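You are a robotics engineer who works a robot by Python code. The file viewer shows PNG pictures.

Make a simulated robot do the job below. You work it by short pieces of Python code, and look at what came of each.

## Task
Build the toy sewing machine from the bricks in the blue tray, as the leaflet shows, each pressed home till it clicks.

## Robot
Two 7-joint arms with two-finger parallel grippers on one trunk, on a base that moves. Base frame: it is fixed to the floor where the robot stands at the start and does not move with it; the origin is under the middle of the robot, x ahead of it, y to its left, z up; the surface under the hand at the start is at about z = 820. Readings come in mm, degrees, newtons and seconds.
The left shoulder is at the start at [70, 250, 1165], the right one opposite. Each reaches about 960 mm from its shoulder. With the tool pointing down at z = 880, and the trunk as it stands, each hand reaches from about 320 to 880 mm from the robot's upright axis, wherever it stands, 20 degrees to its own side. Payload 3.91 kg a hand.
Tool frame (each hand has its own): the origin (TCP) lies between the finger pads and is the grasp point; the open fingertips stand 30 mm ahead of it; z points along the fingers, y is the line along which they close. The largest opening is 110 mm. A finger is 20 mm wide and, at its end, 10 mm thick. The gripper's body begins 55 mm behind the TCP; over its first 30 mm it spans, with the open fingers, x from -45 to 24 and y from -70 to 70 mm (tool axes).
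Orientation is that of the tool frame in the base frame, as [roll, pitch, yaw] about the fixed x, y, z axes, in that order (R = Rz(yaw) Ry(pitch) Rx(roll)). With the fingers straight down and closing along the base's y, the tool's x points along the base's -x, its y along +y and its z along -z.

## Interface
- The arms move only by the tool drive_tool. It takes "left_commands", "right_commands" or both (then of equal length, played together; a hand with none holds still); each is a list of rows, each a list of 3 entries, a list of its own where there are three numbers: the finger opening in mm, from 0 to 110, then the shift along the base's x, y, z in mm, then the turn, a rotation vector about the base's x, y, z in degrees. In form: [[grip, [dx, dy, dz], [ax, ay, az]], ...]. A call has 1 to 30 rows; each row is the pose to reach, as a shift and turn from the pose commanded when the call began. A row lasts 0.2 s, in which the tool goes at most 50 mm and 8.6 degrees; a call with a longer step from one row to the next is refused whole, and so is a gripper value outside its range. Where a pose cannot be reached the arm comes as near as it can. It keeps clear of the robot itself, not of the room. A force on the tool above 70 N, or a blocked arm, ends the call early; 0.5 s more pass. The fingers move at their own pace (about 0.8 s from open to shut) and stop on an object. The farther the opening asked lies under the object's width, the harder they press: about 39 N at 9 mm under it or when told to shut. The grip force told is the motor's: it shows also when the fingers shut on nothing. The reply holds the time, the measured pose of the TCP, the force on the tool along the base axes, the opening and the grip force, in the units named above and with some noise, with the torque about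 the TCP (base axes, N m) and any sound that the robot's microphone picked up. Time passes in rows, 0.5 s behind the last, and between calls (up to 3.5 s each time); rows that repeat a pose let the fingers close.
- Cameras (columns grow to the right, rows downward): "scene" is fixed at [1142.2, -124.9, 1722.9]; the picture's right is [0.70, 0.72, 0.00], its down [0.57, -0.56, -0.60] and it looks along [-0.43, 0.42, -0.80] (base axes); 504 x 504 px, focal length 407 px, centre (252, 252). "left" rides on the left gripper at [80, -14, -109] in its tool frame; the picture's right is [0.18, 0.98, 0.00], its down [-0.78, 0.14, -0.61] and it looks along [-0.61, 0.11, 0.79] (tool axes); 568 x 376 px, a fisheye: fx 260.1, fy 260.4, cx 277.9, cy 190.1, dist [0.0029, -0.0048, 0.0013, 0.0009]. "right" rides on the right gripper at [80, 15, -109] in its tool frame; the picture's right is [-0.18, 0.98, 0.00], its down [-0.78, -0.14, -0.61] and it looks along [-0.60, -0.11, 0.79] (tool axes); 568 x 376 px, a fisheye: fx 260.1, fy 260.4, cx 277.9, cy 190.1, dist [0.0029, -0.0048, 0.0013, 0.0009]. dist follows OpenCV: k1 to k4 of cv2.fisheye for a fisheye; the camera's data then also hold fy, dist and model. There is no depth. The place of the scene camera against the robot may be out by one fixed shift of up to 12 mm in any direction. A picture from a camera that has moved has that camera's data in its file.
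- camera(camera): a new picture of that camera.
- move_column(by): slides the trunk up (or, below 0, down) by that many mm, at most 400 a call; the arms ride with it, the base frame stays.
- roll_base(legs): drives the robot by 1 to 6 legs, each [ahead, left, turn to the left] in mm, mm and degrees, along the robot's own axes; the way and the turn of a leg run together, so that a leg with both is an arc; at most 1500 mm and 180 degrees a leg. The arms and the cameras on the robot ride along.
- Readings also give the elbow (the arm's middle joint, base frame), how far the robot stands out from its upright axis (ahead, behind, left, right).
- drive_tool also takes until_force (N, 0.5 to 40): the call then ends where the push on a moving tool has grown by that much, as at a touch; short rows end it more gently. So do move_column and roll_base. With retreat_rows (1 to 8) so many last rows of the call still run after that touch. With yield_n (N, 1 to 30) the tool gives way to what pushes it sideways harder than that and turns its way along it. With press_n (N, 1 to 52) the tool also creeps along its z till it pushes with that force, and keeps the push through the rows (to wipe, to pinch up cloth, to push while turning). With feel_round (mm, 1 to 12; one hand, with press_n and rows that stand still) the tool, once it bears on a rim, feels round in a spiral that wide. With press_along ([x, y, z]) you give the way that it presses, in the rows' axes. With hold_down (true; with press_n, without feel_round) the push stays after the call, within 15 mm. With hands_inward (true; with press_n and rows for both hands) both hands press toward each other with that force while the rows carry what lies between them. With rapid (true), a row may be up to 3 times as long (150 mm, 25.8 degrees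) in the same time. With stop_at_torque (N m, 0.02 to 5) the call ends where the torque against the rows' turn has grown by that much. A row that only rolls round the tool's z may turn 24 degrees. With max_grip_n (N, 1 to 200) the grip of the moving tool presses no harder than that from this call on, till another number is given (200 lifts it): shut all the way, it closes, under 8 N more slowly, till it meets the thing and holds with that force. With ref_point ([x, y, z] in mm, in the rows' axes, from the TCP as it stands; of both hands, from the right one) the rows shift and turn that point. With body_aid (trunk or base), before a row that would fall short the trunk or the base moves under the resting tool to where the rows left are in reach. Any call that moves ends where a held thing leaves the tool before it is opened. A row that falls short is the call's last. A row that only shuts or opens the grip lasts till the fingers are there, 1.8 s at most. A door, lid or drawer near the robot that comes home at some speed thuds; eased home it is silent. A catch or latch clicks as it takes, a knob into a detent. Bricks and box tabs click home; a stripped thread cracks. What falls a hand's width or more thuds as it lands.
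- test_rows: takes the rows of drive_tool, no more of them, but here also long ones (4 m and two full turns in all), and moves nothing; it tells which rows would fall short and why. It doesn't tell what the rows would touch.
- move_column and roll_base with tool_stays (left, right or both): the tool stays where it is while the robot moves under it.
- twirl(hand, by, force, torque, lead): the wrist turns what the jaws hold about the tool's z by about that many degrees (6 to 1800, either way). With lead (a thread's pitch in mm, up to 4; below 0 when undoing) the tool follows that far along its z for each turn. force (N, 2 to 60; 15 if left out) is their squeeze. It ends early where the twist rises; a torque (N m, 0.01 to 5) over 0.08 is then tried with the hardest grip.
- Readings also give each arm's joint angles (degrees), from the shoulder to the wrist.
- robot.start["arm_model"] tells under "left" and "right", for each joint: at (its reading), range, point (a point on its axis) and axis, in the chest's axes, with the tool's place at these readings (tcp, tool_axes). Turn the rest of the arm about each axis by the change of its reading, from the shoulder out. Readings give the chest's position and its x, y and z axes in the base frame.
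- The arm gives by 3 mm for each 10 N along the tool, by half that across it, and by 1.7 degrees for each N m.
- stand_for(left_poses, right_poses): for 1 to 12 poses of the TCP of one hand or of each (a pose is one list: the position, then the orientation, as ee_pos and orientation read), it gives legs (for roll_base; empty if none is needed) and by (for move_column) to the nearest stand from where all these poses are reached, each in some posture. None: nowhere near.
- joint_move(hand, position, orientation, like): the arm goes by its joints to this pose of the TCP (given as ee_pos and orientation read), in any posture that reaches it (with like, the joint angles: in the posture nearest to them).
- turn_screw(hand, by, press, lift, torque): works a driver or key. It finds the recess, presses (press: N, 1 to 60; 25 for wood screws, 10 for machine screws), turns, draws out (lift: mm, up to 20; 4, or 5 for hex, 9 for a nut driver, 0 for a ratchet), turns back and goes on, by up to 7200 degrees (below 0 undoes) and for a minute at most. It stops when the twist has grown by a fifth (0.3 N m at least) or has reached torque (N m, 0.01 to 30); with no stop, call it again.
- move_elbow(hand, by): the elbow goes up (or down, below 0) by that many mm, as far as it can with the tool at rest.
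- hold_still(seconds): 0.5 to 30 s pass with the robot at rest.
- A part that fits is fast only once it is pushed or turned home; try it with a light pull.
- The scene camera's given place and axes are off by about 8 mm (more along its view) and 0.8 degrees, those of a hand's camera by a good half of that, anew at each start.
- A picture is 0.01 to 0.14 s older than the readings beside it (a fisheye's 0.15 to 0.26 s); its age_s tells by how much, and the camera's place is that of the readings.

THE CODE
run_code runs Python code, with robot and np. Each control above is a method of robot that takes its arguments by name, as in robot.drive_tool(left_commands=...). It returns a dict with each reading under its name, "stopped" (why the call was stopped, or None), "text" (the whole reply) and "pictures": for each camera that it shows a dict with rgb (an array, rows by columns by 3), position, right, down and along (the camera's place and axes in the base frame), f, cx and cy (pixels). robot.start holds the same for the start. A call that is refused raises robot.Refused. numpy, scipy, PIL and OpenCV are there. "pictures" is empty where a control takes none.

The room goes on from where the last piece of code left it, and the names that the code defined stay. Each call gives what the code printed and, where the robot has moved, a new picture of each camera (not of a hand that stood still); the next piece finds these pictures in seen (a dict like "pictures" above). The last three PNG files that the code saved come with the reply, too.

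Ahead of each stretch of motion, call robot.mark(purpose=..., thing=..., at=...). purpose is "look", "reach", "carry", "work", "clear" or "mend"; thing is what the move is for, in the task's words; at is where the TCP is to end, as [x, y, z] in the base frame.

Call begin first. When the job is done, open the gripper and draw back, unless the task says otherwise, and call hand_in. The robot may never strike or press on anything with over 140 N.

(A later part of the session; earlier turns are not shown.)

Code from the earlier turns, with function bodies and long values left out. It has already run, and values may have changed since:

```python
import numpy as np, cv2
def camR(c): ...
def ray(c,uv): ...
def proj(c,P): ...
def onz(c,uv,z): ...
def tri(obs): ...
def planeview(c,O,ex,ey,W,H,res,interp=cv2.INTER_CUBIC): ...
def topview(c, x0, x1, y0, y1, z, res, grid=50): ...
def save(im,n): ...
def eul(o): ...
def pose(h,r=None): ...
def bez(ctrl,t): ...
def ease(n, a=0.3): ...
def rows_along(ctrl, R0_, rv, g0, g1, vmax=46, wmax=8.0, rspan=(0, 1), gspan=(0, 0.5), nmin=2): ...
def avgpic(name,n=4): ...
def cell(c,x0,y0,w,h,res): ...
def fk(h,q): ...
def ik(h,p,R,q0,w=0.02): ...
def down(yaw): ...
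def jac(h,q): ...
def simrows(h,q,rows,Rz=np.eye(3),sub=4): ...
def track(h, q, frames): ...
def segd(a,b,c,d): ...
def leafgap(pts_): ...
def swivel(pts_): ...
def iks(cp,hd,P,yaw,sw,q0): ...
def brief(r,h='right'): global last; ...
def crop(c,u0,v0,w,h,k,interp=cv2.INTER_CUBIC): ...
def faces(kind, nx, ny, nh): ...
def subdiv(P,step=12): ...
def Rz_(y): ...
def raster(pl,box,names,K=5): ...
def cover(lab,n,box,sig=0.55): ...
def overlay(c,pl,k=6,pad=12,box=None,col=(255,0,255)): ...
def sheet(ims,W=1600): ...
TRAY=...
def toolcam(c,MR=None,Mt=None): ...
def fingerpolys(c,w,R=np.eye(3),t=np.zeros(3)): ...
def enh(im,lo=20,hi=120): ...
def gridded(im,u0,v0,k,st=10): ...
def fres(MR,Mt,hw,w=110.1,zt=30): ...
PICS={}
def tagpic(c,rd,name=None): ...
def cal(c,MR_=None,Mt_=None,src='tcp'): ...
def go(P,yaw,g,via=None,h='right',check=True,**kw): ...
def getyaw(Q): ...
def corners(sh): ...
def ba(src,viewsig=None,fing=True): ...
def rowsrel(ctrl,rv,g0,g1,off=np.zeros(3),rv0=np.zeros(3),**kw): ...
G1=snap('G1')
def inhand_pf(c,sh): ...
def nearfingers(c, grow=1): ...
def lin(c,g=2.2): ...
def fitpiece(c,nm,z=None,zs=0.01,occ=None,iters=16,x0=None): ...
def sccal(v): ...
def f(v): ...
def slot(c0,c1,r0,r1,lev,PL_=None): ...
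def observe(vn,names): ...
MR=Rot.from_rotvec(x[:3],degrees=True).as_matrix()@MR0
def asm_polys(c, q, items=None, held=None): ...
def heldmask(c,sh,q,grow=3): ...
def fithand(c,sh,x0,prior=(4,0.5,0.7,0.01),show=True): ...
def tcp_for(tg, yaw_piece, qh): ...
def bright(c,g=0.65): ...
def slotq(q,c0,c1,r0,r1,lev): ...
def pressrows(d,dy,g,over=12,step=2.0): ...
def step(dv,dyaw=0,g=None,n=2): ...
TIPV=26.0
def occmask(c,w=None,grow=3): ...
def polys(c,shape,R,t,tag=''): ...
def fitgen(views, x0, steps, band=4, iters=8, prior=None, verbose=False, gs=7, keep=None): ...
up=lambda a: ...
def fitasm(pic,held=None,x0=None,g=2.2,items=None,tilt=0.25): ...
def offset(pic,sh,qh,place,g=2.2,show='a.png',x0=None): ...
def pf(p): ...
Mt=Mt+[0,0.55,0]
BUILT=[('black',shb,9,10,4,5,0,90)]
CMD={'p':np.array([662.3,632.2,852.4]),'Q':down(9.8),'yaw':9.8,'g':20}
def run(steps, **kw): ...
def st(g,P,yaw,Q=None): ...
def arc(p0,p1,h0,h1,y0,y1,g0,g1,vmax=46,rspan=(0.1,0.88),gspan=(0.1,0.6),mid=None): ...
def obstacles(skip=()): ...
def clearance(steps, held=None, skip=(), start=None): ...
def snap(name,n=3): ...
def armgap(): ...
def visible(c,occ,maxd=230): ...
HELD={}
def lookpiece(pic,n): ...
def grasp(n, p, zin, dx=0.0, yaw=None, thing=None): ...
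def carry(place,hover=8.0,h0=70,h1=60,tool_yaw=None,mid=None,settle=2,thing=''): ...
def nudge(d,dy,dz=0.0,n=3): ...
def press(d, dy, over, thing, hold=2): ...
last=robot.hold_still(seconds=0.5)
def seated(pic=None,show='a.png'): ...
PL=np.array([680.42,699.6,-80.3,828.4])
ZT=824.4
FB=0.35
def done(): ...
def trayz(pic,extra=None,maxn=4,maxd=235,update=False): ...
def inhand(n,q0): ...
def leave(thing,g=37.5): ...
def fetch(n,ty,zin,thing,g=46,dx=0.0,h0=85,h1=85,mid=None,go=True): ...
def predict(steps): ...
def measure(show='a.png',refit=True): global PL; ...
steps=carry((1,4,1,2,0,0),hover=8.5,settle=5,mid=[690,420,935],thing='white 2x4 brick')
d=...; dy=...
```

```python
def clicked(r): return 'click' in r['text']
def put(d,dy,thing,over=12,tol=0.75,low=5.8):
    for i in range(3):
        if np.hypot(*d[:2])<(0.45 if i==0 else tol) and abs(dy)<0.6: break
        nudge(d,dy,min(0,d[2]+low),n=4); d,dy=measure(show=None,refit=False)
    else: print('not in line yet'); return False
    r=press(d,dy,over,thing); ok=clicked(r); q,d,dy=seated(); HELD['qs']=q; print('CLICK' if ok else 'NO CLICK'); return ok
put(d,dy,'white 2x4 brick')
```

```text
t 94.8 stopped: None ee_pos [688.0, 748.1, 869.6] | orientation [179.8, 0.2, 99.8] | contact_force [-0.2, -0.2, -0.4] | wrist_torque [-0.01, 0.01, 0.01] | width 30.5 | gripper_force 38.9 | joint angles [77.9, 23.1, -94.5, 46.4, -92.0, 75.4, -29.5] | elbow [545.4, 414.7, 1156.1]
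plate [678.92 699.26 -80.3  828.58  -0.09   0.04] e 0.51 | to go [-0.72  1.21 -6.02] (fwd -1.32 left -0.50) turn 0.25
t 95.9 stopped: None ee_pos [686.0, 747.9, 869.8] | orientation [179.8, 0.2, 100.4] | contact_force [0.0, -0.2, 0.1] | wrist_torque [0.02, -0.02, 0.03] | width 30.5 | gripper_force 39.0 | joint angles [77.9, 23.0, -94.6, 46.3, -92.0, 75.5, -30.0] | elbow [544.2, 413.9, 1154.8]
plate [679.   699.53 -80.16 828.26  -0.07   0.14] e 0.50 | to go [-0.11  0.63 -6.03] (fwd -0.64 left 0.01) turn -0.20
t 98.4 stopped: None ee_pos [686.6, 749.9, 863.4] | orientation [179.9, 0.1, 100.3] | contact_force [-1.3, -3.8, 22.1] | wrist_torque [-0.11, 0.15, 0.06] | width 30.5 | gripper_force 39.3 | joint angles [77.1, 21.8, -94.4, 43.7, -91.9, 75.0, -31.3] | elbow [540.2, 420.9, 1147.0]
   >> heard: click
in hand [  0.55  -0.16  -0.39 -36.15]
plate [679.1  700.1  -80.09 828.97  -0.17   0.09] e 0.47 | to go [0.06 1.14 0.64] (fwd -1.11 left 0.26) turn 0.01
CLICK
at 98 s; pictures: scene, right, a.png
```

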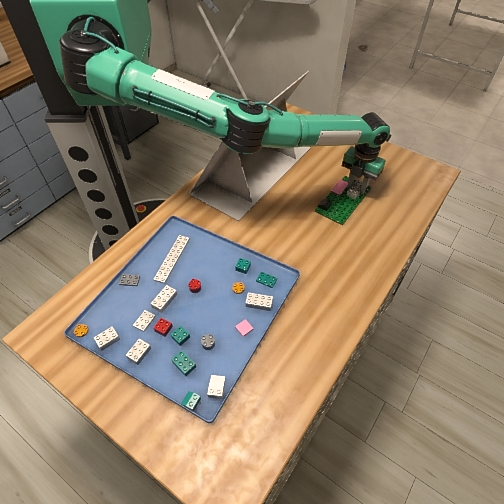

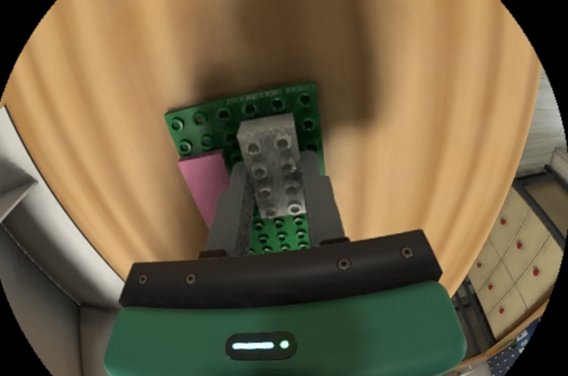

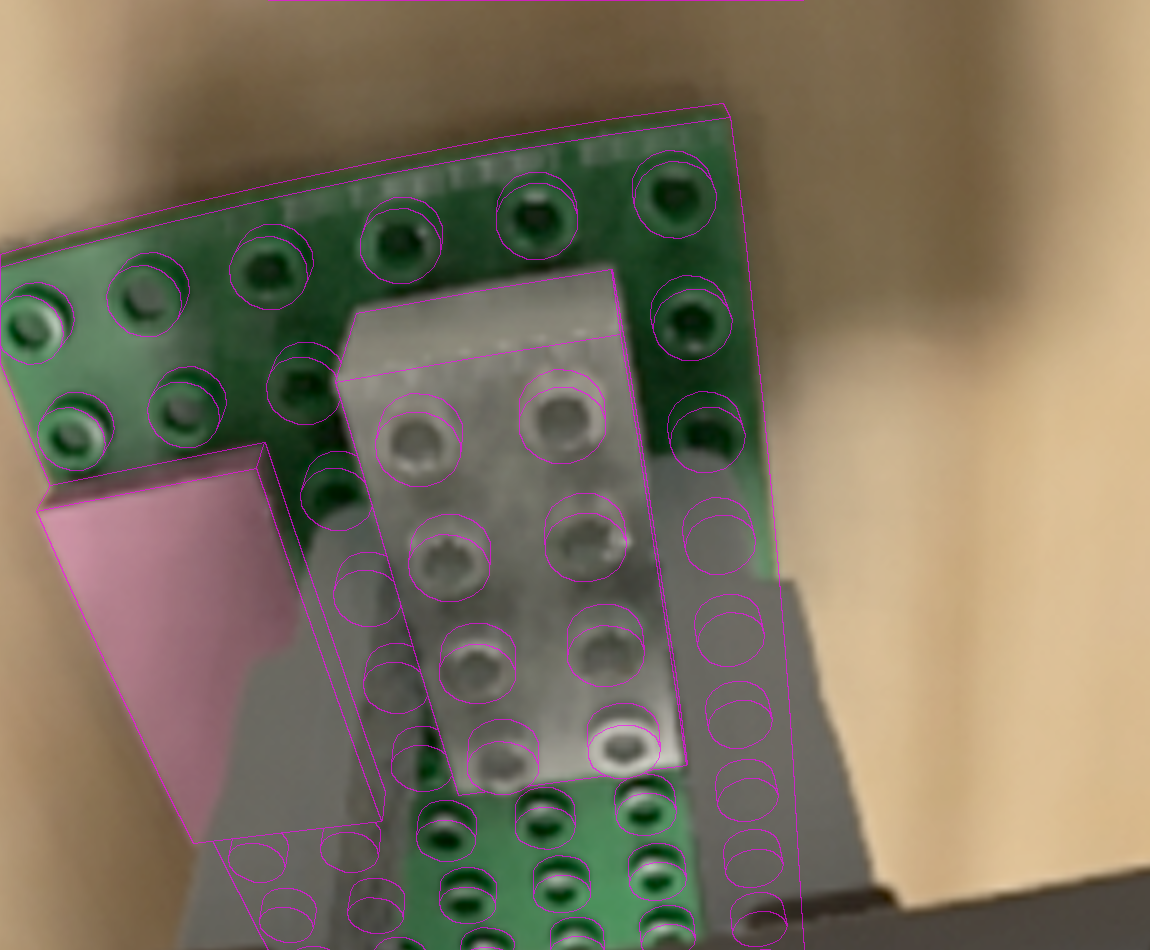

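```python
FB=0.45; PL=np.array([679.2,699.6,-80.17,828.5])
leave('white 2x4 brick')
_=fetch('t2a',TRAY['t2a'][3]-90,37.5,'teal 2x2 brick',h0=95)
```

```text
t 99.5 stopped: None ee_pos [685.3, 749.8, 863.7] | orientation [179.9, 0.2, 99.8] | contact_force [-0.1, -0.5, -0.4] | wrist_torque [0.0, 0.02, 0.0] | width 37.2 | gripper_force 0.2 | joint angles [77.4, 22.6, -94.5, 45.7, -92.1, 75.2, -29.7] | elbow [542.6, 417.6, 1151.4]
built: ['black', 'pink4', 'w4a']
18 gaps [2, 2, 7, 25, 40, 46, 51, 70, 99, 99, 89, 57, 37, 25, 18, 17, 17, 17]
t 104.7 stopped: None ee_pos [653.1, 299.0, 861.5] | orientation [-179.8, -0.1, 114.3] | contact_force [-0.4, 0.5, 0.3] | wrist_torque [0.0, 0.0, -0.02] | width 30.4 | gripper_force 38.9 | joint angles [71.2, 86.4, -99.2, 105.3, -99.1, 63.4, -46.8] | elbow [508.8, 1.9, 1221.5]
   elbow swivel 18, arm axis to leaflet top 203
    tplate [726.22 315.97  19.37 824.1 ] shift [-1.16  0.47  0.67] sd 0.06 e 0.48
floor 824.10 in hand [ -0.21  -0.09   0.34 -37.79] e 0.27 height free [ -0.57   0.03   0.45 -37.19]
at 105 s; pictures: scene, right, a.png
```

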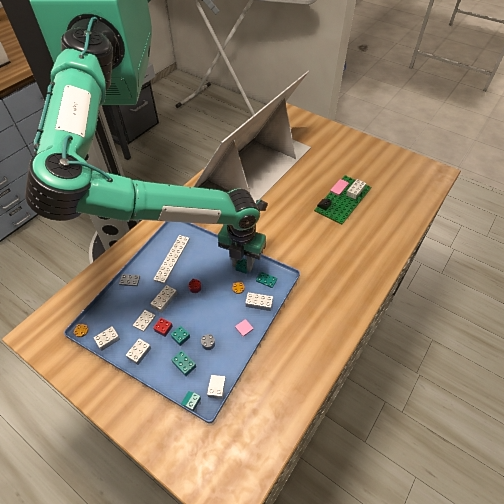

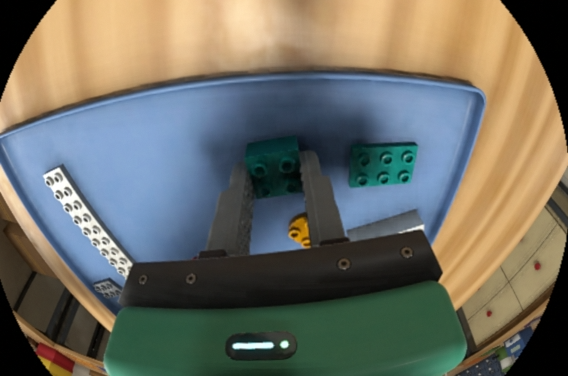

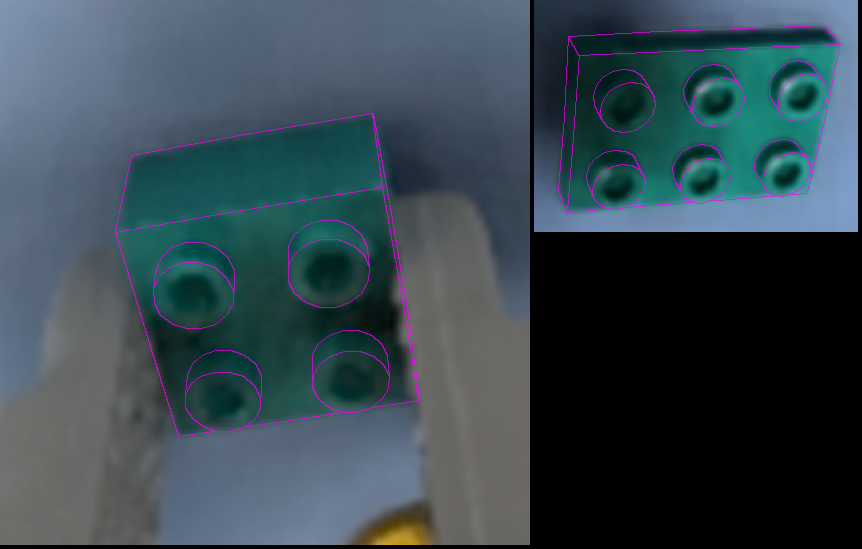

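```python
HELD['q']=np.array([-0.45,0,0.4,-37.4])
def carry(place,hover=8.0,h0=70,h1=60,mid=None,settle=5,thing='',off=0.0,ty=None):
    c0,c1,r0,r1,lev,ya=place; qh_=HELD['q']; tg=slot(c0,c1,r0,r1,lev)
    ty=PL[2]+ya-qh_[2] if ty is None else ty
    P=tg-Rz_(ty)@np.array([qh_[0],qh_[1],qh_[3]]); HELD['place']=place; HELD['P']=P; o=Rz_(PL[2])[:,0]*off
    steps=arc(CMD['p'],P+1.3*o+[0,0,hover+2],h0,h1,CMD['yaw'],ty,20,20,mid=mid)
    steps+=[st(20,P+o+[0,0,hover+0.7],ty)]+[st(20,P+o+[0,0,hover],ty)]*settle
    print(len(steps),'gaps',clearance(steps,held=(HELD['sh'],qh_),skip=(HELD['n'],)))
    robot.mark(purpose='carry',thing=thing,at=[float(v) for v in P])
    return steps
steps=carry((5,6,1,2,0,0),hover=8,h1=90,off=2.5,thing='teal 2x2 brick')
if predict(steps)>75:
    run(steps); armgap(); d,dy=measure()
```

```text
21 gaps [23, 24, 28, 34, 53, 87, 99, 88, 57, 43, 36, 29, 8, 3, 3, 2, 2, 2, 2, 2, 2]
   predicted: least gap 102, end joints [ 76.  30. -92.  55. -95.  76. -28.] swivel 3 elbow [ 563.  365. 1154.]
t 109.5 stopped: None ee_pos [693.3, 700.0, 874.8] | orientation [-180.0, -0.1, 99.7] | contact_force [-0.5, -0.6, -0.1] | wrist_torque [-0.01, -0.01, -0.01] | width 30.4 | gripper_force 38.9 | joint angles [78.2, 31.2, -95.8, 56.6, -92.1, 74.3, -27.1] | elbow [568.1, 364.1, 1166.3]
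   elbow swivel 6, arm axis to leaflet top 115
in hand [  0.78  -0.23   0.56 -37.4 ] e 0.33
plate [678.46 698.95 -80.5  827.13  -0.01   0.02] e 0.70 | to go [-1.12  2.91 -9.37] (fwd -3.05 left -0.62) turn -0.76
at 110 s; pictures: scene, right, a.png
```

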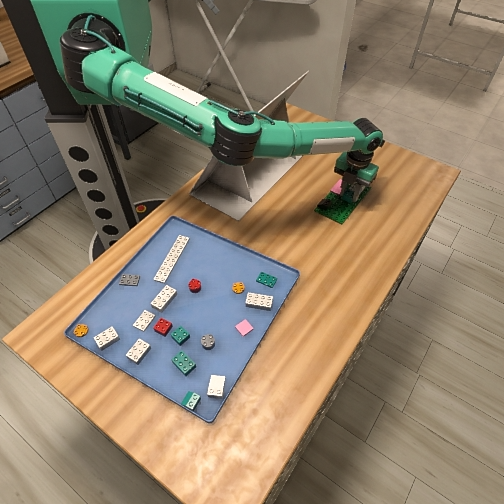

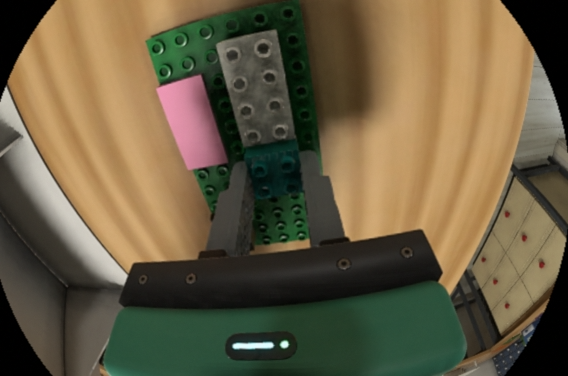

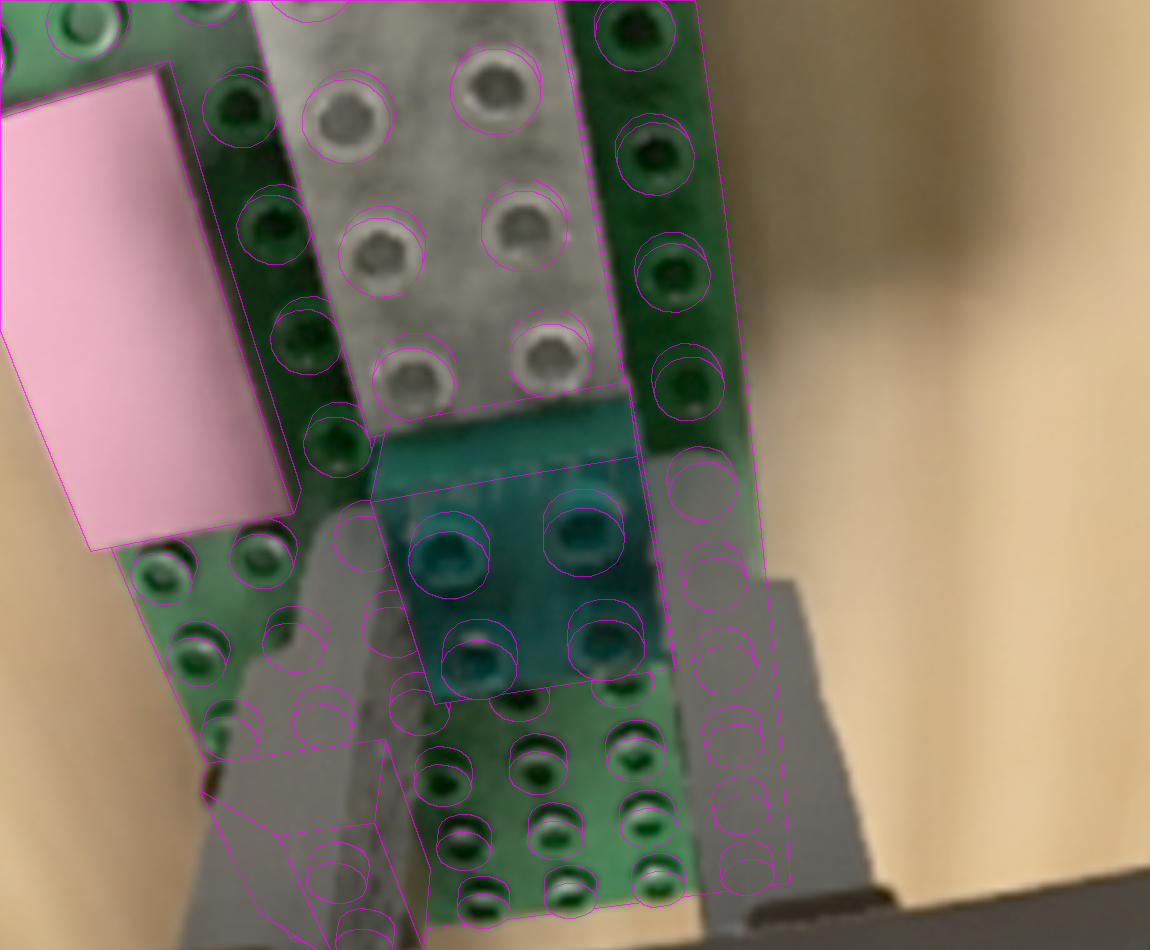

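```python
FB=0.0
def measure(show='a.png',refit=False):
    global PL
    pic=snap('P_'+HELD['n']); sh=HELD['sh']
    if refit: print('in hand',HELD['q'],'refit',fithand(pic,sh,HELD['q'],(2,.3,3 if sh[0]=='round' else .4,0.01))[0])
    q,d,dy=offset(pic,sh,HELD['q'],HELD['place'],show=show); PL=q[:4].copy(); HELD['e']=q
    return d+Rz_(CMD['yaw'])[:,0]*FB,dy
def seated(pic=None,show='a.png'):
    pic=pic or snap('S_'+HELD['n']); pic['tp']=HELD['home'].copy()
    return offset(pic,HELD['sh'],HELD['q'],HELD['place'],show=show)
def put(d,dy,thing,over=12,tol=0.9,low=5.8):
    for i in range(3):
        if np.hypot(*d[:2])<(0.5 if i==0 else tol) and abs(dy)<0.7: break
        nudge(d*(0.85 if i==0 else 0.7),dy*0.8,min(0,d[2]+low),n=4); d,dy=measure(show=None)
    else: print('not in line yet'); return False
    r=press(d*[0.7,0.7,1],dy*0.6,over,thing); ok=clicked(r); q,d,dy=seated(); HELD['qs']=q; print('CLICK' if ok else 'NO CLICK'); return ok
HELD.pop('q2'); HELD['q']=np.array([-0.4,-0.05,0.3,-37.4])
d,dy=measure(show=None)
put(d,dy,'teal 2x2 brick',over=11)
```

```text
plate [678.47 698.94 -80.48 827.12  -0.02   0.  ] e 0.68 | to go [-1.09  1.71 -9.38] (fwd -1.87 left -0.79) turn -0.48
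t 110.6 stopped: None ee_pos [694.8, 701.6, 869.0] | orientation [-180.0, 0.1, 99.3] | contact_force [0.6, -0.8, -0.6] | wrist_torque [-0.04, 0.0, -0.02] | width 30.4 | gripper_force 38.9 | joint angles [77.8, 30.9, -95.8, 56.0, -92.1, 74.0, -26.8] | elbow [567.5, 367.4, 1164.0]
plate [677.42 699.87 -80.35 828.29  -0.09  -0.12] e 0.69 | to go [-1.25  1.36 -4.65] (fwd -1.54 left -1.01) turn 0.05
t 111.7 stopped: None ee_pos [693.8, 700.8, 868.6] | orientation [-180.0, 0.1, 99.3] | contact_force [-0.1, 0.7, -0.3] | wrist_torque [0.04, 0.01, 0.02] | width 30.4 | gripper_force 39.0 | joint angles [77.8, 31.0, -95.8, 56.4, -92.2, 74.0, -26.6] | elbow [565.3, 365.7, 1163.1]
plate [677.71 701.16 -80.36 828.27  -0.11  -0.11] e 0.68 | to go [-0.08  1.69 -4.68] (fwd -1.68 left 0.19) turn 0.04
t 112.8 stopped: None ee_pos [692.4, 703.7, 870.2] | orientation [-180.0, 0.1, 99.3] | contact_force [0.1, 0.4, -0.6] | wrist_torque [-0.01, -0.02, 0.02] | width 30.4 | gripper_force 39.2 | joint angles [77.9, 30.7, -95.8, 56.1, -92.2, 74.1, -26.6] | elbow [567.4, 365.2, 1164.1]
plate [678.01 700.87 -80.38 827.2   -0.08  -0.1 ] e 0.68 | to go [ 0.28  0.21 -5.74] (fwd -0.17 left 0.31) turn 0.02
not in line yet
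at 113 s; pictures: scene, right
```

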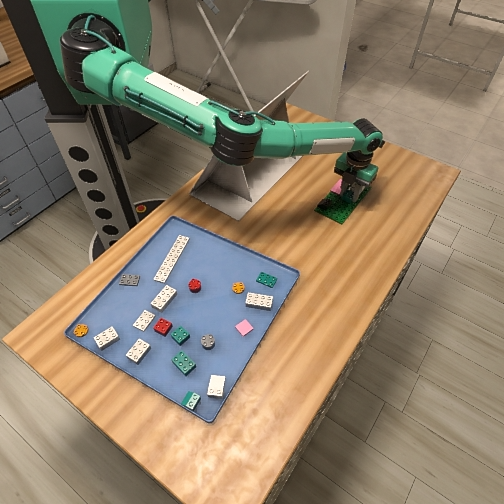

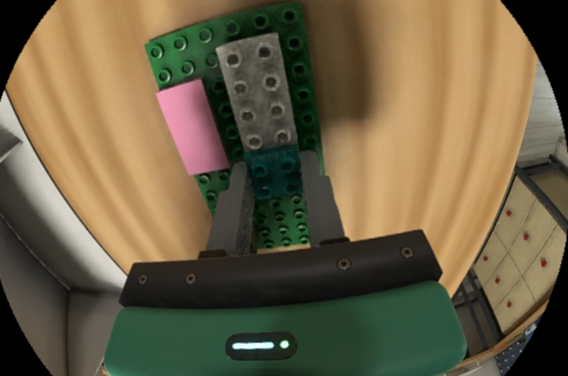

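```python
d=np.array([0.28,0.21,-5.74])
r=press(d*[0.5,0.5,1],0,11,'teal 2x2 brick'); q,d,dy=seated(); print(clicked(r))
```

```text
t 115.1 stopped: None ee_pos [693.2, 703.9, 863.6] | orientation [179.9, 0.0, 99.4] | contact_force [1.3, -2.4, 21.2] | wrist_torque [-0.08, 0.11, 0.03] | width 30.4 | gripper_force 38.8 | joint angles [77.1, 29.9, -95.7, 54.3, -92.2, 73.5, -27.6] | elbow [566.2, 370.7, 1157.5]
   >> heard: click
plate [677.83 701.29 -80.42 827.91  -0.1   -0.16] e 0.67 | to go [-0.09  0.45  0.71] (fwd -0.45 left -0.01) turn -0.12
True
at 115 s; pictures: scene, right, a.png
```

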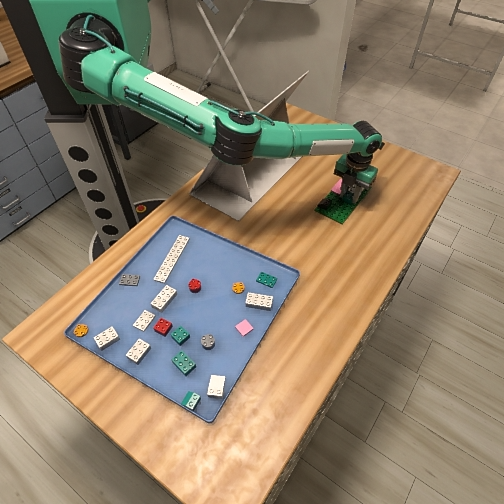

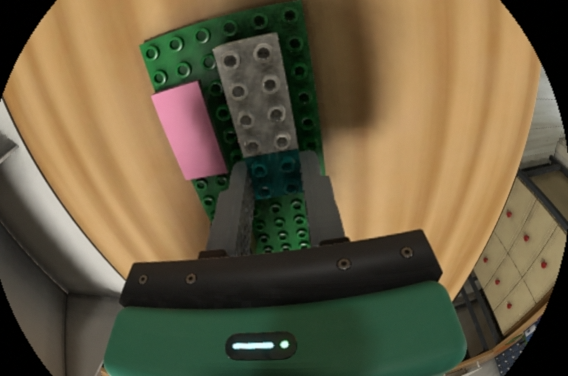

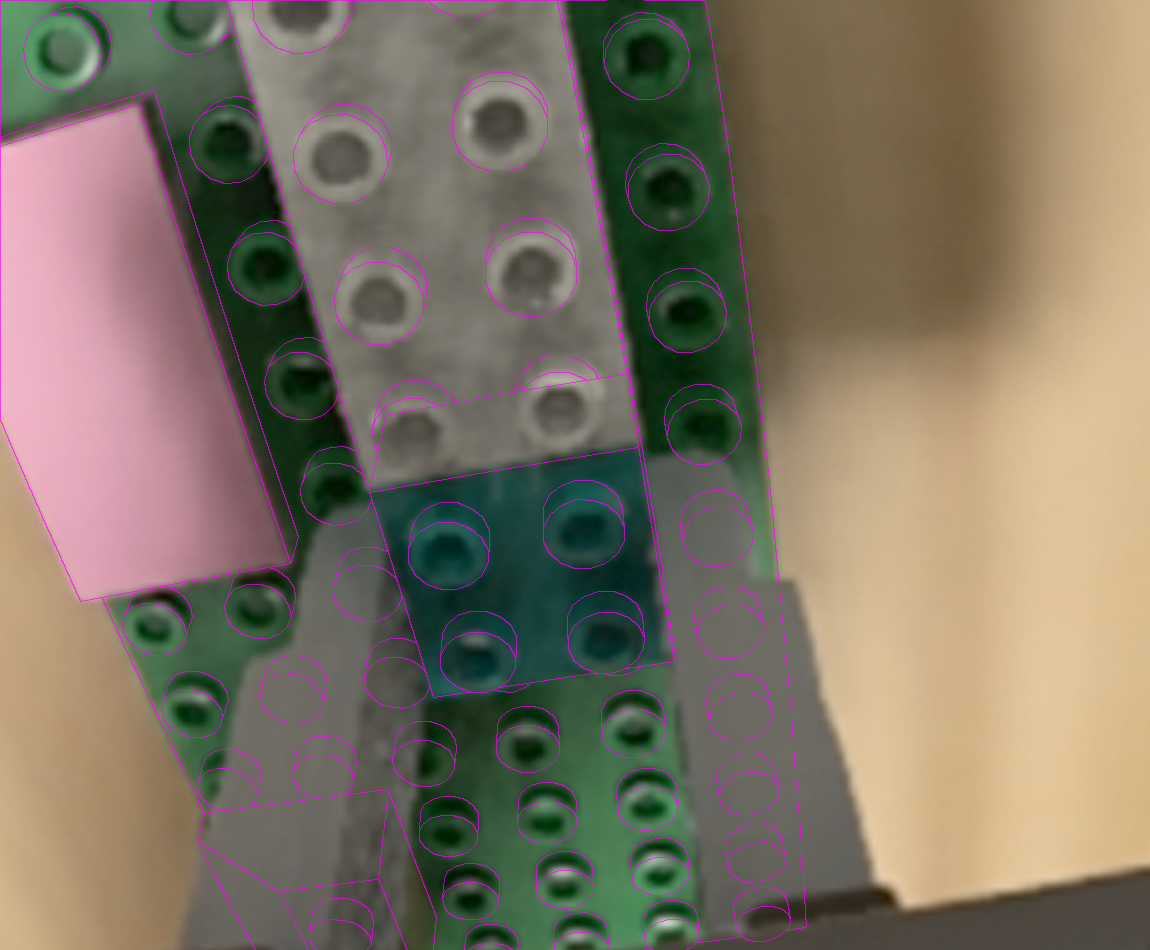

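```python
FB=0.35; PL=np.array([677.9,700.9,-80.4,827.6])
def inhand(n,q0):
    sh=TRAY[n][0]; pic=snap('G_'+n); q0=np.array(q0,float); HELD.clear(); HELD.update(n=n,sh=sh)
    z,ims=trayz(pic,extra=heldmask(pic,sh,q0),update=True); q0[3]=z-CMD['p'][2]
    pr=(4,.5,8 if sh[0]=='round' else .7,0.01); qh_,e=fithand(pic,sh,q0,pr); qf=fithand(pic,sh,qh_,pr[:3]+(3,))[0]
    print('floor %.2f in hand'%z,qh_,'e %.2f'%e,'height free',qf); w=0.45 if ims else 0.9; HELD['q']=qh_*(1-w)+qf*w
    save(sheet([overlay(bright(pic),inhand_pf(pic,sh)(HELD['q']),k=5,pad=22)]+ims),'a.png'); return pic
leave('teal 2x2 brick',g=37)
_=fetch('w4c',TRAY['w4c'][3]-180,38,'white 2x4 brick',h0=95)
```

```text
t 116.1 stopped: None ee_pos [693.0, 701.3, 862.9] | orientation [179.9, 0.0, 99.4] | contact_force [0.0, 0.0, -0.3] | wrist_torque [0.0, 0.01, -0.01] | width 37.6 | gripper_force 0.1 | joint angles [77.3, 30.5, -95.8, 55.6, -92.4, 73.5, -26.9] | elbow [564.5, 370.5, 1159.1]
built: ['black', 'pink4', 'w4a', 't2a']
19 gaps [2, 2, 6, 23, 36, 45, 60, 89, 99, 84, 65, 57, 47, 35, 26, 22, 22, 22, 22]
t 121.5 stopped: None ee_pos [764.0, 253.5, 862.7] | orientation [179.7, 0.1, 35.1] | contact_force [-0.3, -0.4, -0.1] | wrist_torque [-0.01, -0.03, 0.02] | width 30.5 | gripper_force 38.6 | joint angles [72.0, 82.8, -97.5, 83.8, -89.8, 64.6, 12.4] | elbow [522.2, 21.9, 1214.4]
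   elbow swivel 18, arm axis to leaflet top 305
    tplate [724.2  316.44  19.39 824.65] shift [-2.4   0.63  0.02] sd 0.05 e 0.44
    pink2 [784.75 176.36  -5.24 823.53] shift [-4.79 -1.2   0.48] sd 0.09 e 0.47
floor 824.14 in hand [  3.67  -0.02   0.04 -38.26] e 0.74 height free [  2.99   0.11  -0.05 -37.21]
at 122 s; pictures: scene, right, a.png
```

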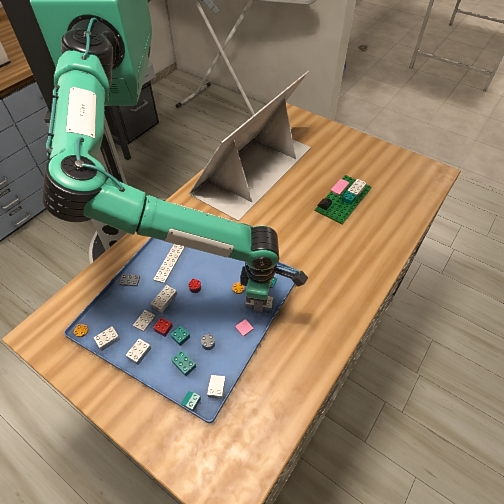

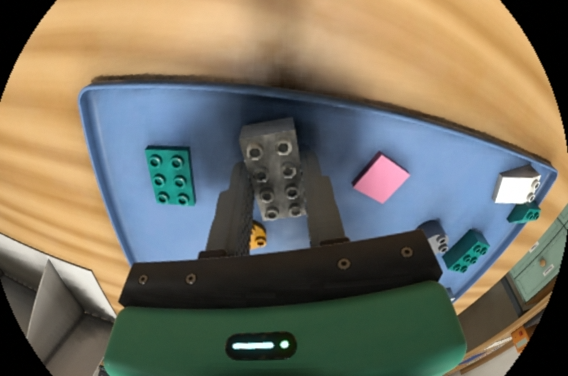

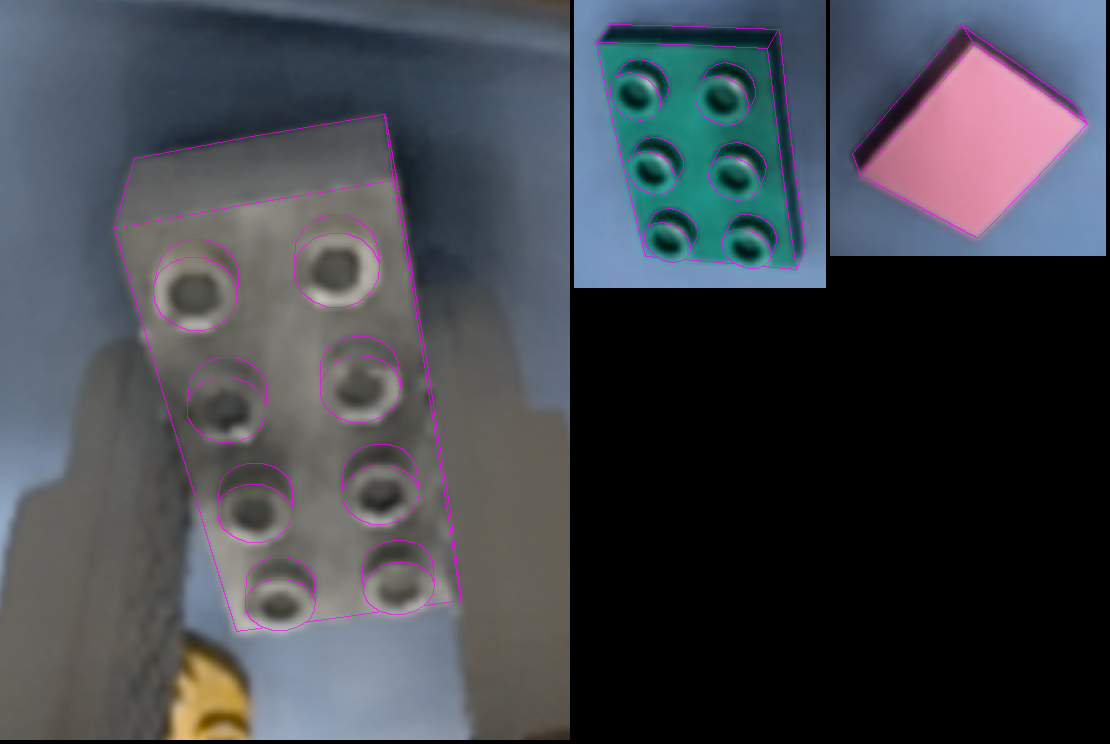

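```python
MtV=Mt.copy(); EX=1.8; Mt=Mt+[EX,0,0]
def occmask(c,w=None,grow=3):
    w=c['w'] if w is None else w; ct=toolcam(c,MR,MtV); m=np.zeros(c['rgb'].shape[:2],np.uint8)
    for s_ in(1,-1):
        for (z0,z1,th) in((TIPV,1,10),(8,-59,17)):
            P=np.array([[x,s_*(w/2+y),z] for x in(-10,10) for y in(0,th) for z in np.linspace(z0,z1,6)])
            cv2.fillConvexPoly(m,cv2.convexHull(np.round(proj(ct,P)).astype(np.int32)),1)
    cv2.fillPoly(m,[np.array([[100,300],[128,260],[280,250],[420,230],[445,220],[480,375],[90,375]])],1)
    m=cv2.dilate(m,np.ones((2*grow+1,2*grow+1),np.uint8)) if grow else m
    yy,xx=np.mgrid[:376,:568]; m[np.hypot(xx-284,yy-188)>283]=1
    return m>0
HELD['q'][0]-=EX; PL[:2]-=EX*Rz_(-80)[:2,0]
for n in TRAY:
    if n=='base': continue
    sh,x,y,ya=TRAY[n]; v=-EX*Rz_(-61 if n not in('tplate','pink2','gold1') else -120)[:2,0]; TRAY[n]=(sh,x+v[0],y+v[1],ya)
def carry(place,hover=7.5,h0=70,h1=60,mid=None,settle=3,thing='',off=0.0,ty=None):
    c0,c1,r0,r1,lev,ya=place; qh_=HELD['q']; tg=slot(c0,c1,r0,r1,lev)
    ty=PL[2]+ya-qh_[2] if ty is None else ty
    P=tg-Rz_(ty)@np.array([qh_[0],qh_[1],qh_[3]]); HELD['place']=place; HELD['P']=P; o=Rz_(PL[2])[:,0]*off
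    steps=arc(CMD['p'],P+3*o+[0,0,hover+17],h0,h1-17,CMD['yaw'],ty,20,20,mid=mid)
    steps+=[st(20,P+o*k+[0,0,hover+z],ty) for z,k in((11.5,2.5),(7.5,2),(4.5,1.5),(2.5,1.2),(1,1),(0,1))]; steps+=[steps[-1]]*settle
    print(len(steps),'gaps',clearance(steps,held=(HELD['sh'],qh_),skip=(HELD['n'],)))
    robot.mark(purpose='carry',thing=thing,at=[float(v) for v in P])
    return steps
steps=carry((7,10,1,2,0,0),h1=85,off=0.9,thing='white 2x4 brick')
if predict(steps)>75:
    run(steps); armgap(); d,dy=measure()
```

```text
24 gaps [19, 19, 23, 29, 38, 47, 57, 85, 92, 59, 43, 36, 21, 7, 2, 2, 1, 1, 1, 0, 0, 0, 0, 0]
   predicted: least gap 131, end joints [ 77.  36. -94.  62. -94.  75. -27.] swivel 5 elbow [ 577.  324. 1161.]
t 126.4 stopped: None ee_pos [701.1, 658.0, 871.5] | orientation [-180.0, -0.1, 99.9] | contact_force [0.4, 0.1, -0.4] | wrist_torque [0.02, 0.0, 0.02] | width 30.5 | gripper_force 38.6 | joint angles [78.3, 37.5, -96.3, 63.7, -92.4, 73.7, -26.5] | elbow [576.6, 322.7, 1168.0]
   elbow swivel 7, arm axis to leaflet top 136
plate [678.03 703.26 -80.49 827.37  -0.08  -0.27] e 0.64 | to go [ 0.23  1.37 -7.52] (fwd -1.31 left 0.46) turn -0.39
at 126 s; pictures: scene, right, a.png
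```

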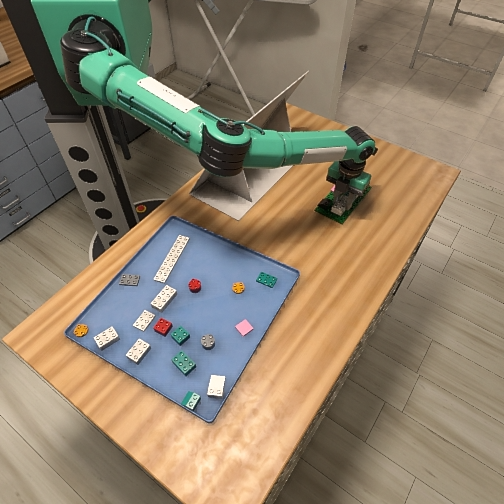

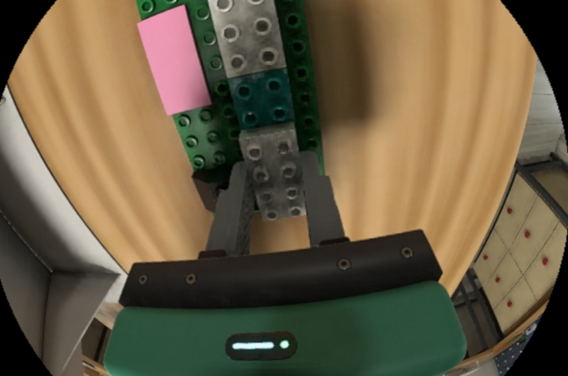

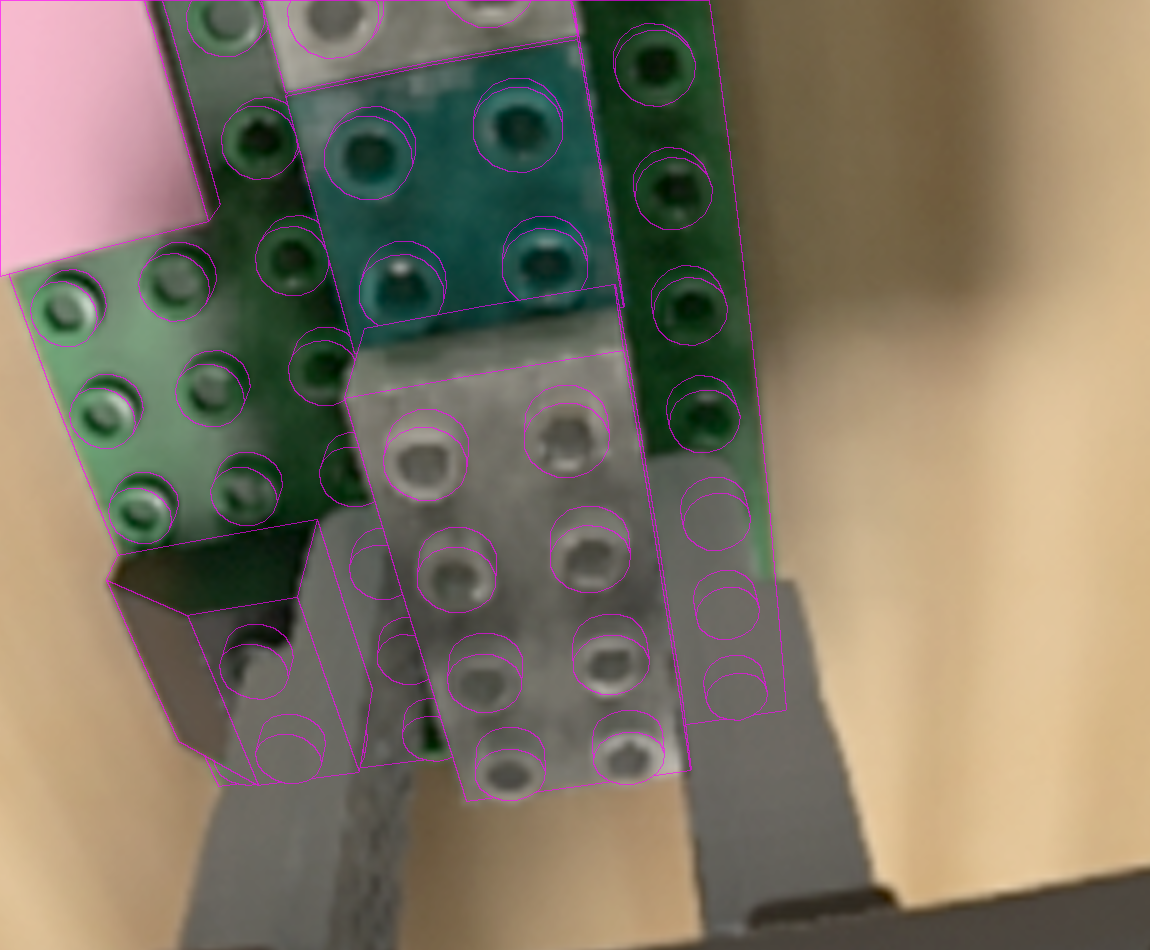

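```python
r=press(d,dy*0.7,12,'white 2x4 brick'); q,d,dy=seated(); print(clicked(r))
```

```text
t 129.3 stopped: None ee_pos [702.0, 660.5, 864.0] | orientation [179.9, 0.1, 99.4] | contact_force [1.1, -3.5, 22.5] | wrist_torque [-0.22, -0.02, 0.06] | width 30.5 | gripper_force 38.8 | joint angles [77.4, 36.4, -96.3, 61.7, -92.6, 73.1, -26.7] | elbow [573.7, 331.8, 1162.1]
   >> heard: click
plate [677.79 703.08 -80.48 828.14  -0.22  -0.18] e 0.62 | to go [-0.37  0.3   0.65] (fwd -0.36 left -0.31) turn 0.13
True
at 129 s; pictures: scene, right, a.png
```

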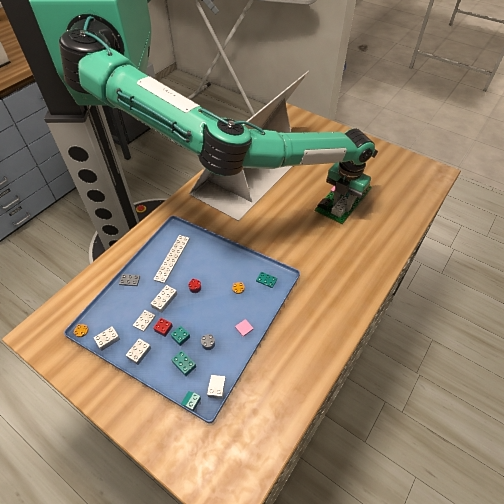

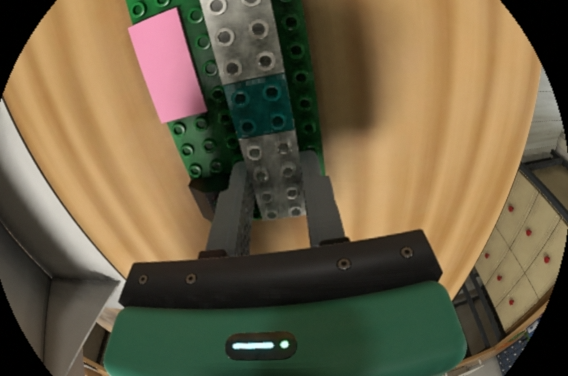

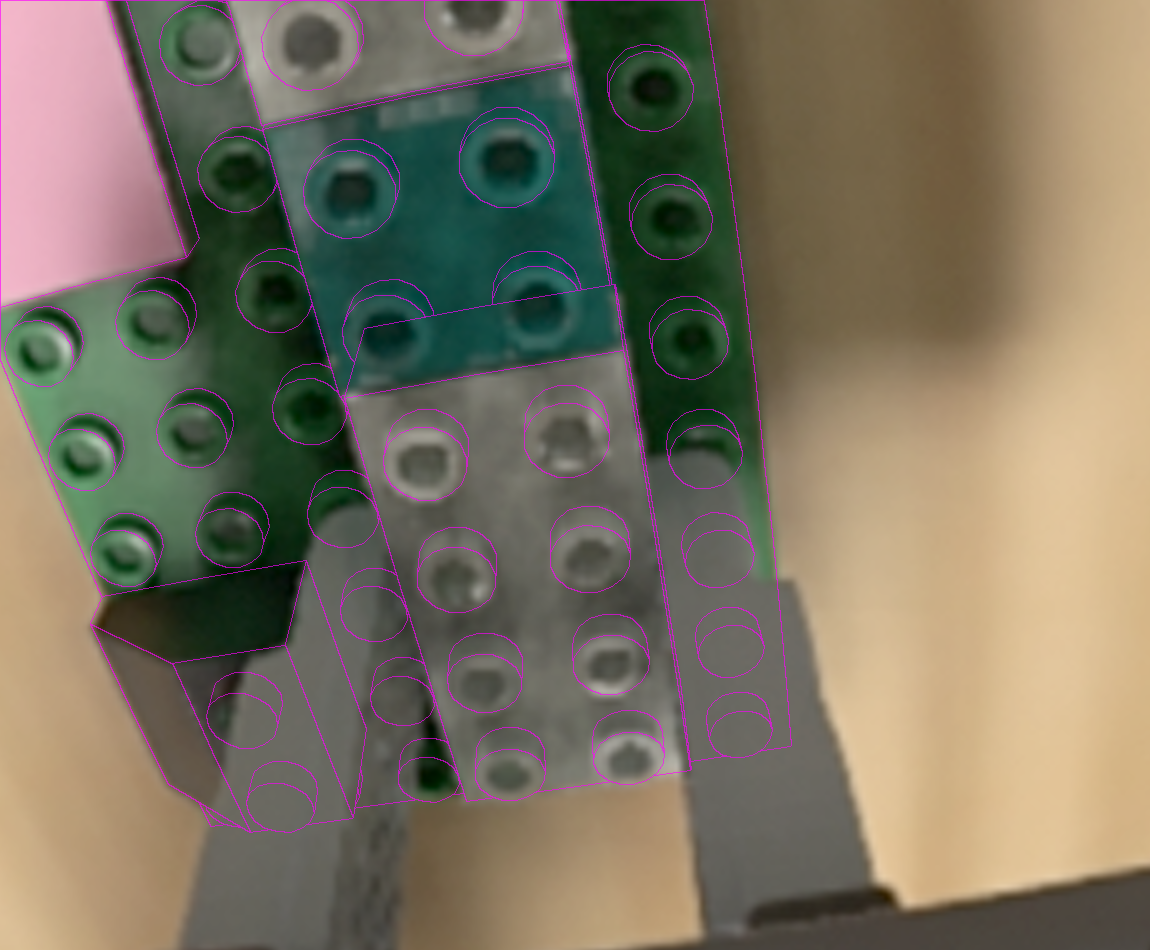

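```python
PL=np.array([677.9,703.0,-80.45,827.6])
def fingerdraw(im,x1,y1,res,P,yaw,g):
    for s_ in(1,-1):
        L=np.array([[x,s_*(g/2+y),0] for x,y in((-10,0),(10,0),(10,10),(-10,10))])@Rz_(yaw).T+P
        cv2.polylines(im,[np.round(np.c_[(y1-L[:,1])*res,(x1-L[:,0])*res]).astype(np.int32)],True,(255,255,0),1)
ims=[]
for pic in(G1,PICS['R0']):
    im=topview(bright(cal(pic),0.8),420,560,-150,120,ZT+4,5,grid=20); fingerdraw(im,560,120,5,np.r_[TRAY['gplate'][1:3],0],-139,44); ims.append(im)
save(np.vstack(ims),'a.png'); print(TRAY['gplate'],TRAY['gold2'])
```

```text
(('box', 3, 2, 1), np.float64(477.43673615115785), np.float64(58.371102036989384), np.float64(40.80521465601924)) (('round', 2, 2, 1), np.float64(520.4241615633316), np.float64(-107.86436763143327), np.float64(36.99786274637383))
at 129 s; pictures: a.png
```

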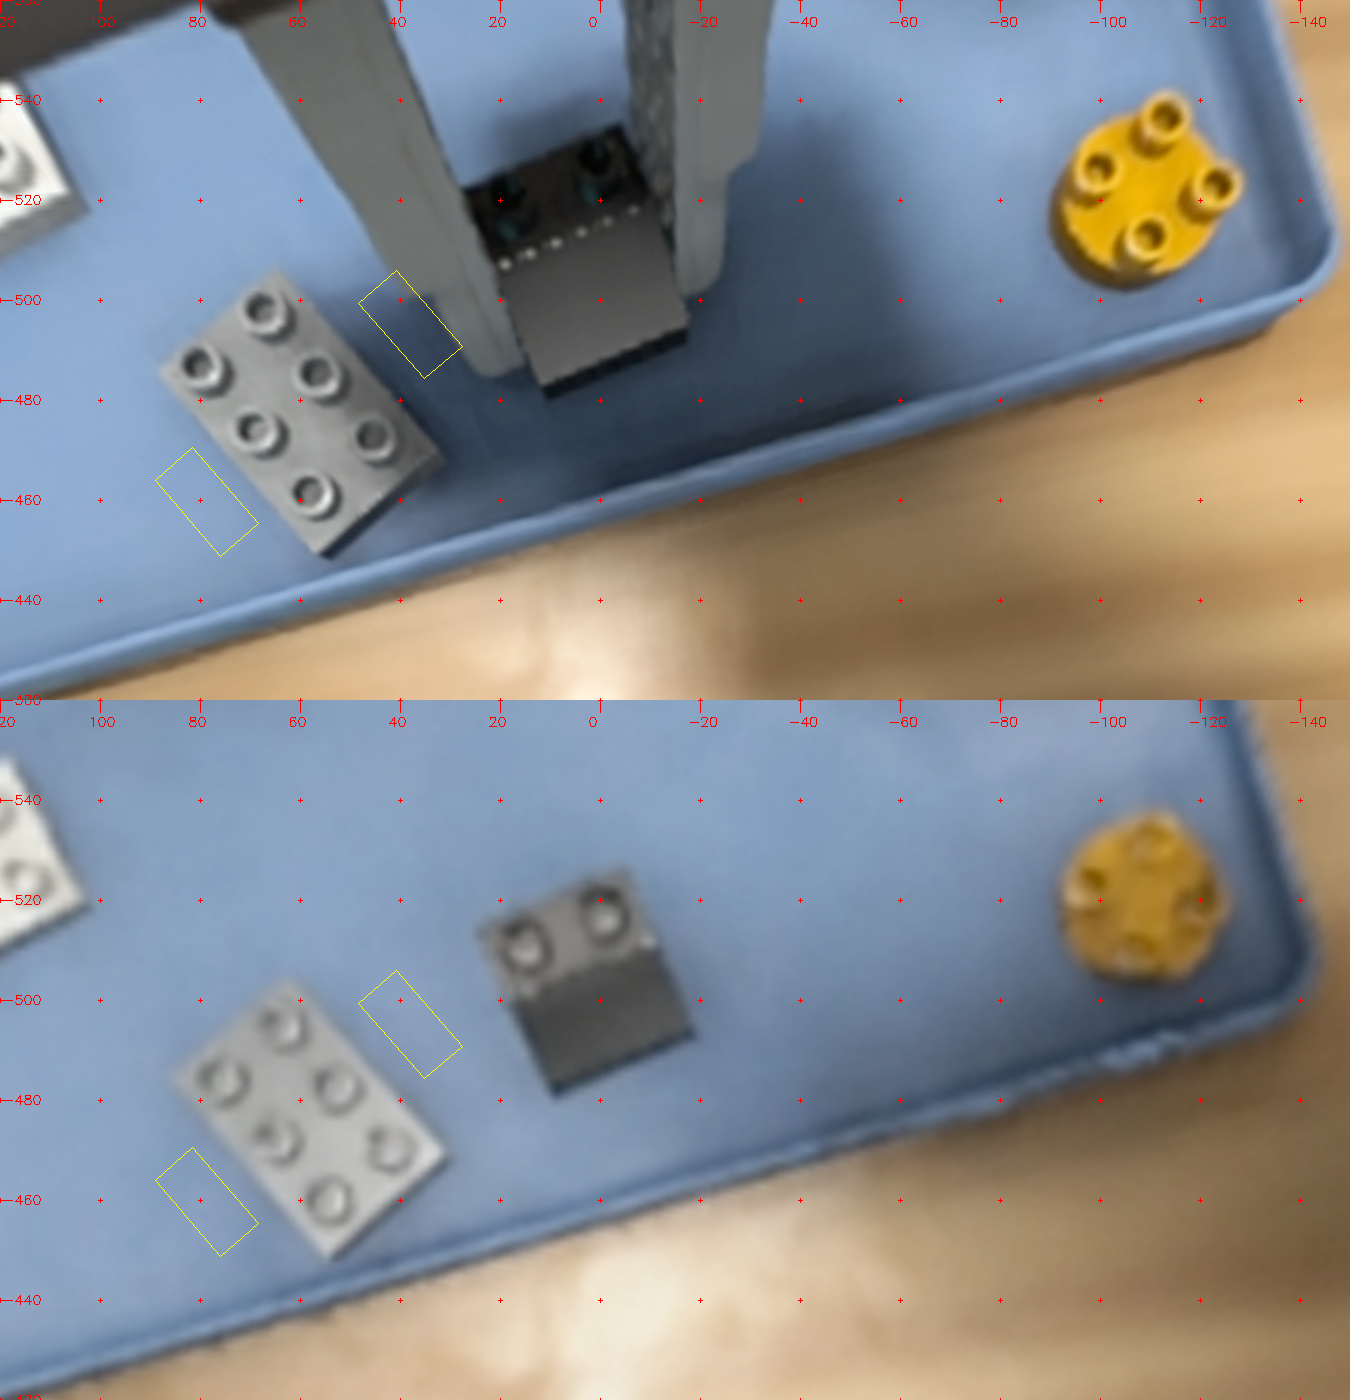

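```python
ZT=824.6
def torows(steps): return [[float(g),[float(v) for v in P-CMD['p']],[float(v) for v in (Q*CMD['Q'].inv()).as_rotvec(degrees=True)]] for g,P,Q,y in steps]
leave('white 2x4 brick',g=36.5)
steps=fetch('gplate',TRAY['gplate'][3]-180,32.3,'',g=44,h0=95,h1=80,mid=[680,330,935],go=False); predict(steps)
t=robot.test_rows(right_commands=torows(steps))['text']; print(t)
if t.startswith('every'): _=fetch('gplate',TRAY['gplate'][3]-180,32.3,'grey 2x3 plate',g=44,h0=95,h1=80,mid=[680,330,935])
```

```text
t 131.1 stopped: None ee_pos [701.1, 660.7, 862.9] | orientation [179.9, 0.2, 99.4] | contact_force [-0.2, -0.2, -0.1] | wrist_torque [-0.03, 0.0, 0.02] | width 36.2 | gripper_force 0.1 | joint angles [77.6, 36.8, -96.4, 62.6, -92.8, 73.2, -26.1] | elbow [576.6, 326.7, 1160.5]
built: ['black', 'pink4', 'w4a', 't2a', 'w4c']
24 gaps [2, 2, 4, 19, 32, 45, 70, 99, 99, 93, 86, 86, 77, 57, 51, 42, 41, 43, 45, 51, 53, 54, 54, 54]
   predicted: least gap 131, end joints [  75.  127. -120.  125. -109.   51.    9.] swivel 33 elbow [ 279. -144. 1285.]
every row is in reach
24 gaps [2, 2, 4, 19, 32, 45, 70, 99, 99, 93, 86, 86, 77, 57, 51, 42, 41, 43, 45, 51, 53, 54, 54, 54]
t 137.7 stopped: None ee_pos [477.7, 58.3, 856.5] | orientation [-179.9, 0.0, 41.1] | contact_force [-0.4, -0.3, 1.7] | wrist_torque [-0.03, 0.0, 0.02] | width 30.8 | gripper_force 39.2 | joint angles [74.8, 126.6, -120.5, 125.0, -109.5, 50.2, 8.3] | elbow [280.0, -141.0, 1286.7]
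   elbow swivel 33, arm axis to leaflet top 350
    wplate [603.21  17.63 108.16 824.51] shift [-0.5   1.14 -0.16] sd 0.04 e 0.72
    w3b [584.67 -73.81  83.95 824.49] shift [-0.58  1.07  0.28] sd 0.06 e 0.91
floor 824.50 in hand [  0.23  -0.08  -0.11 -32.4 ] e 0.58 height free [ -0.16   0.03  -0.09 -31.62]
at 138 s; pictures: scene, right, a.png
```

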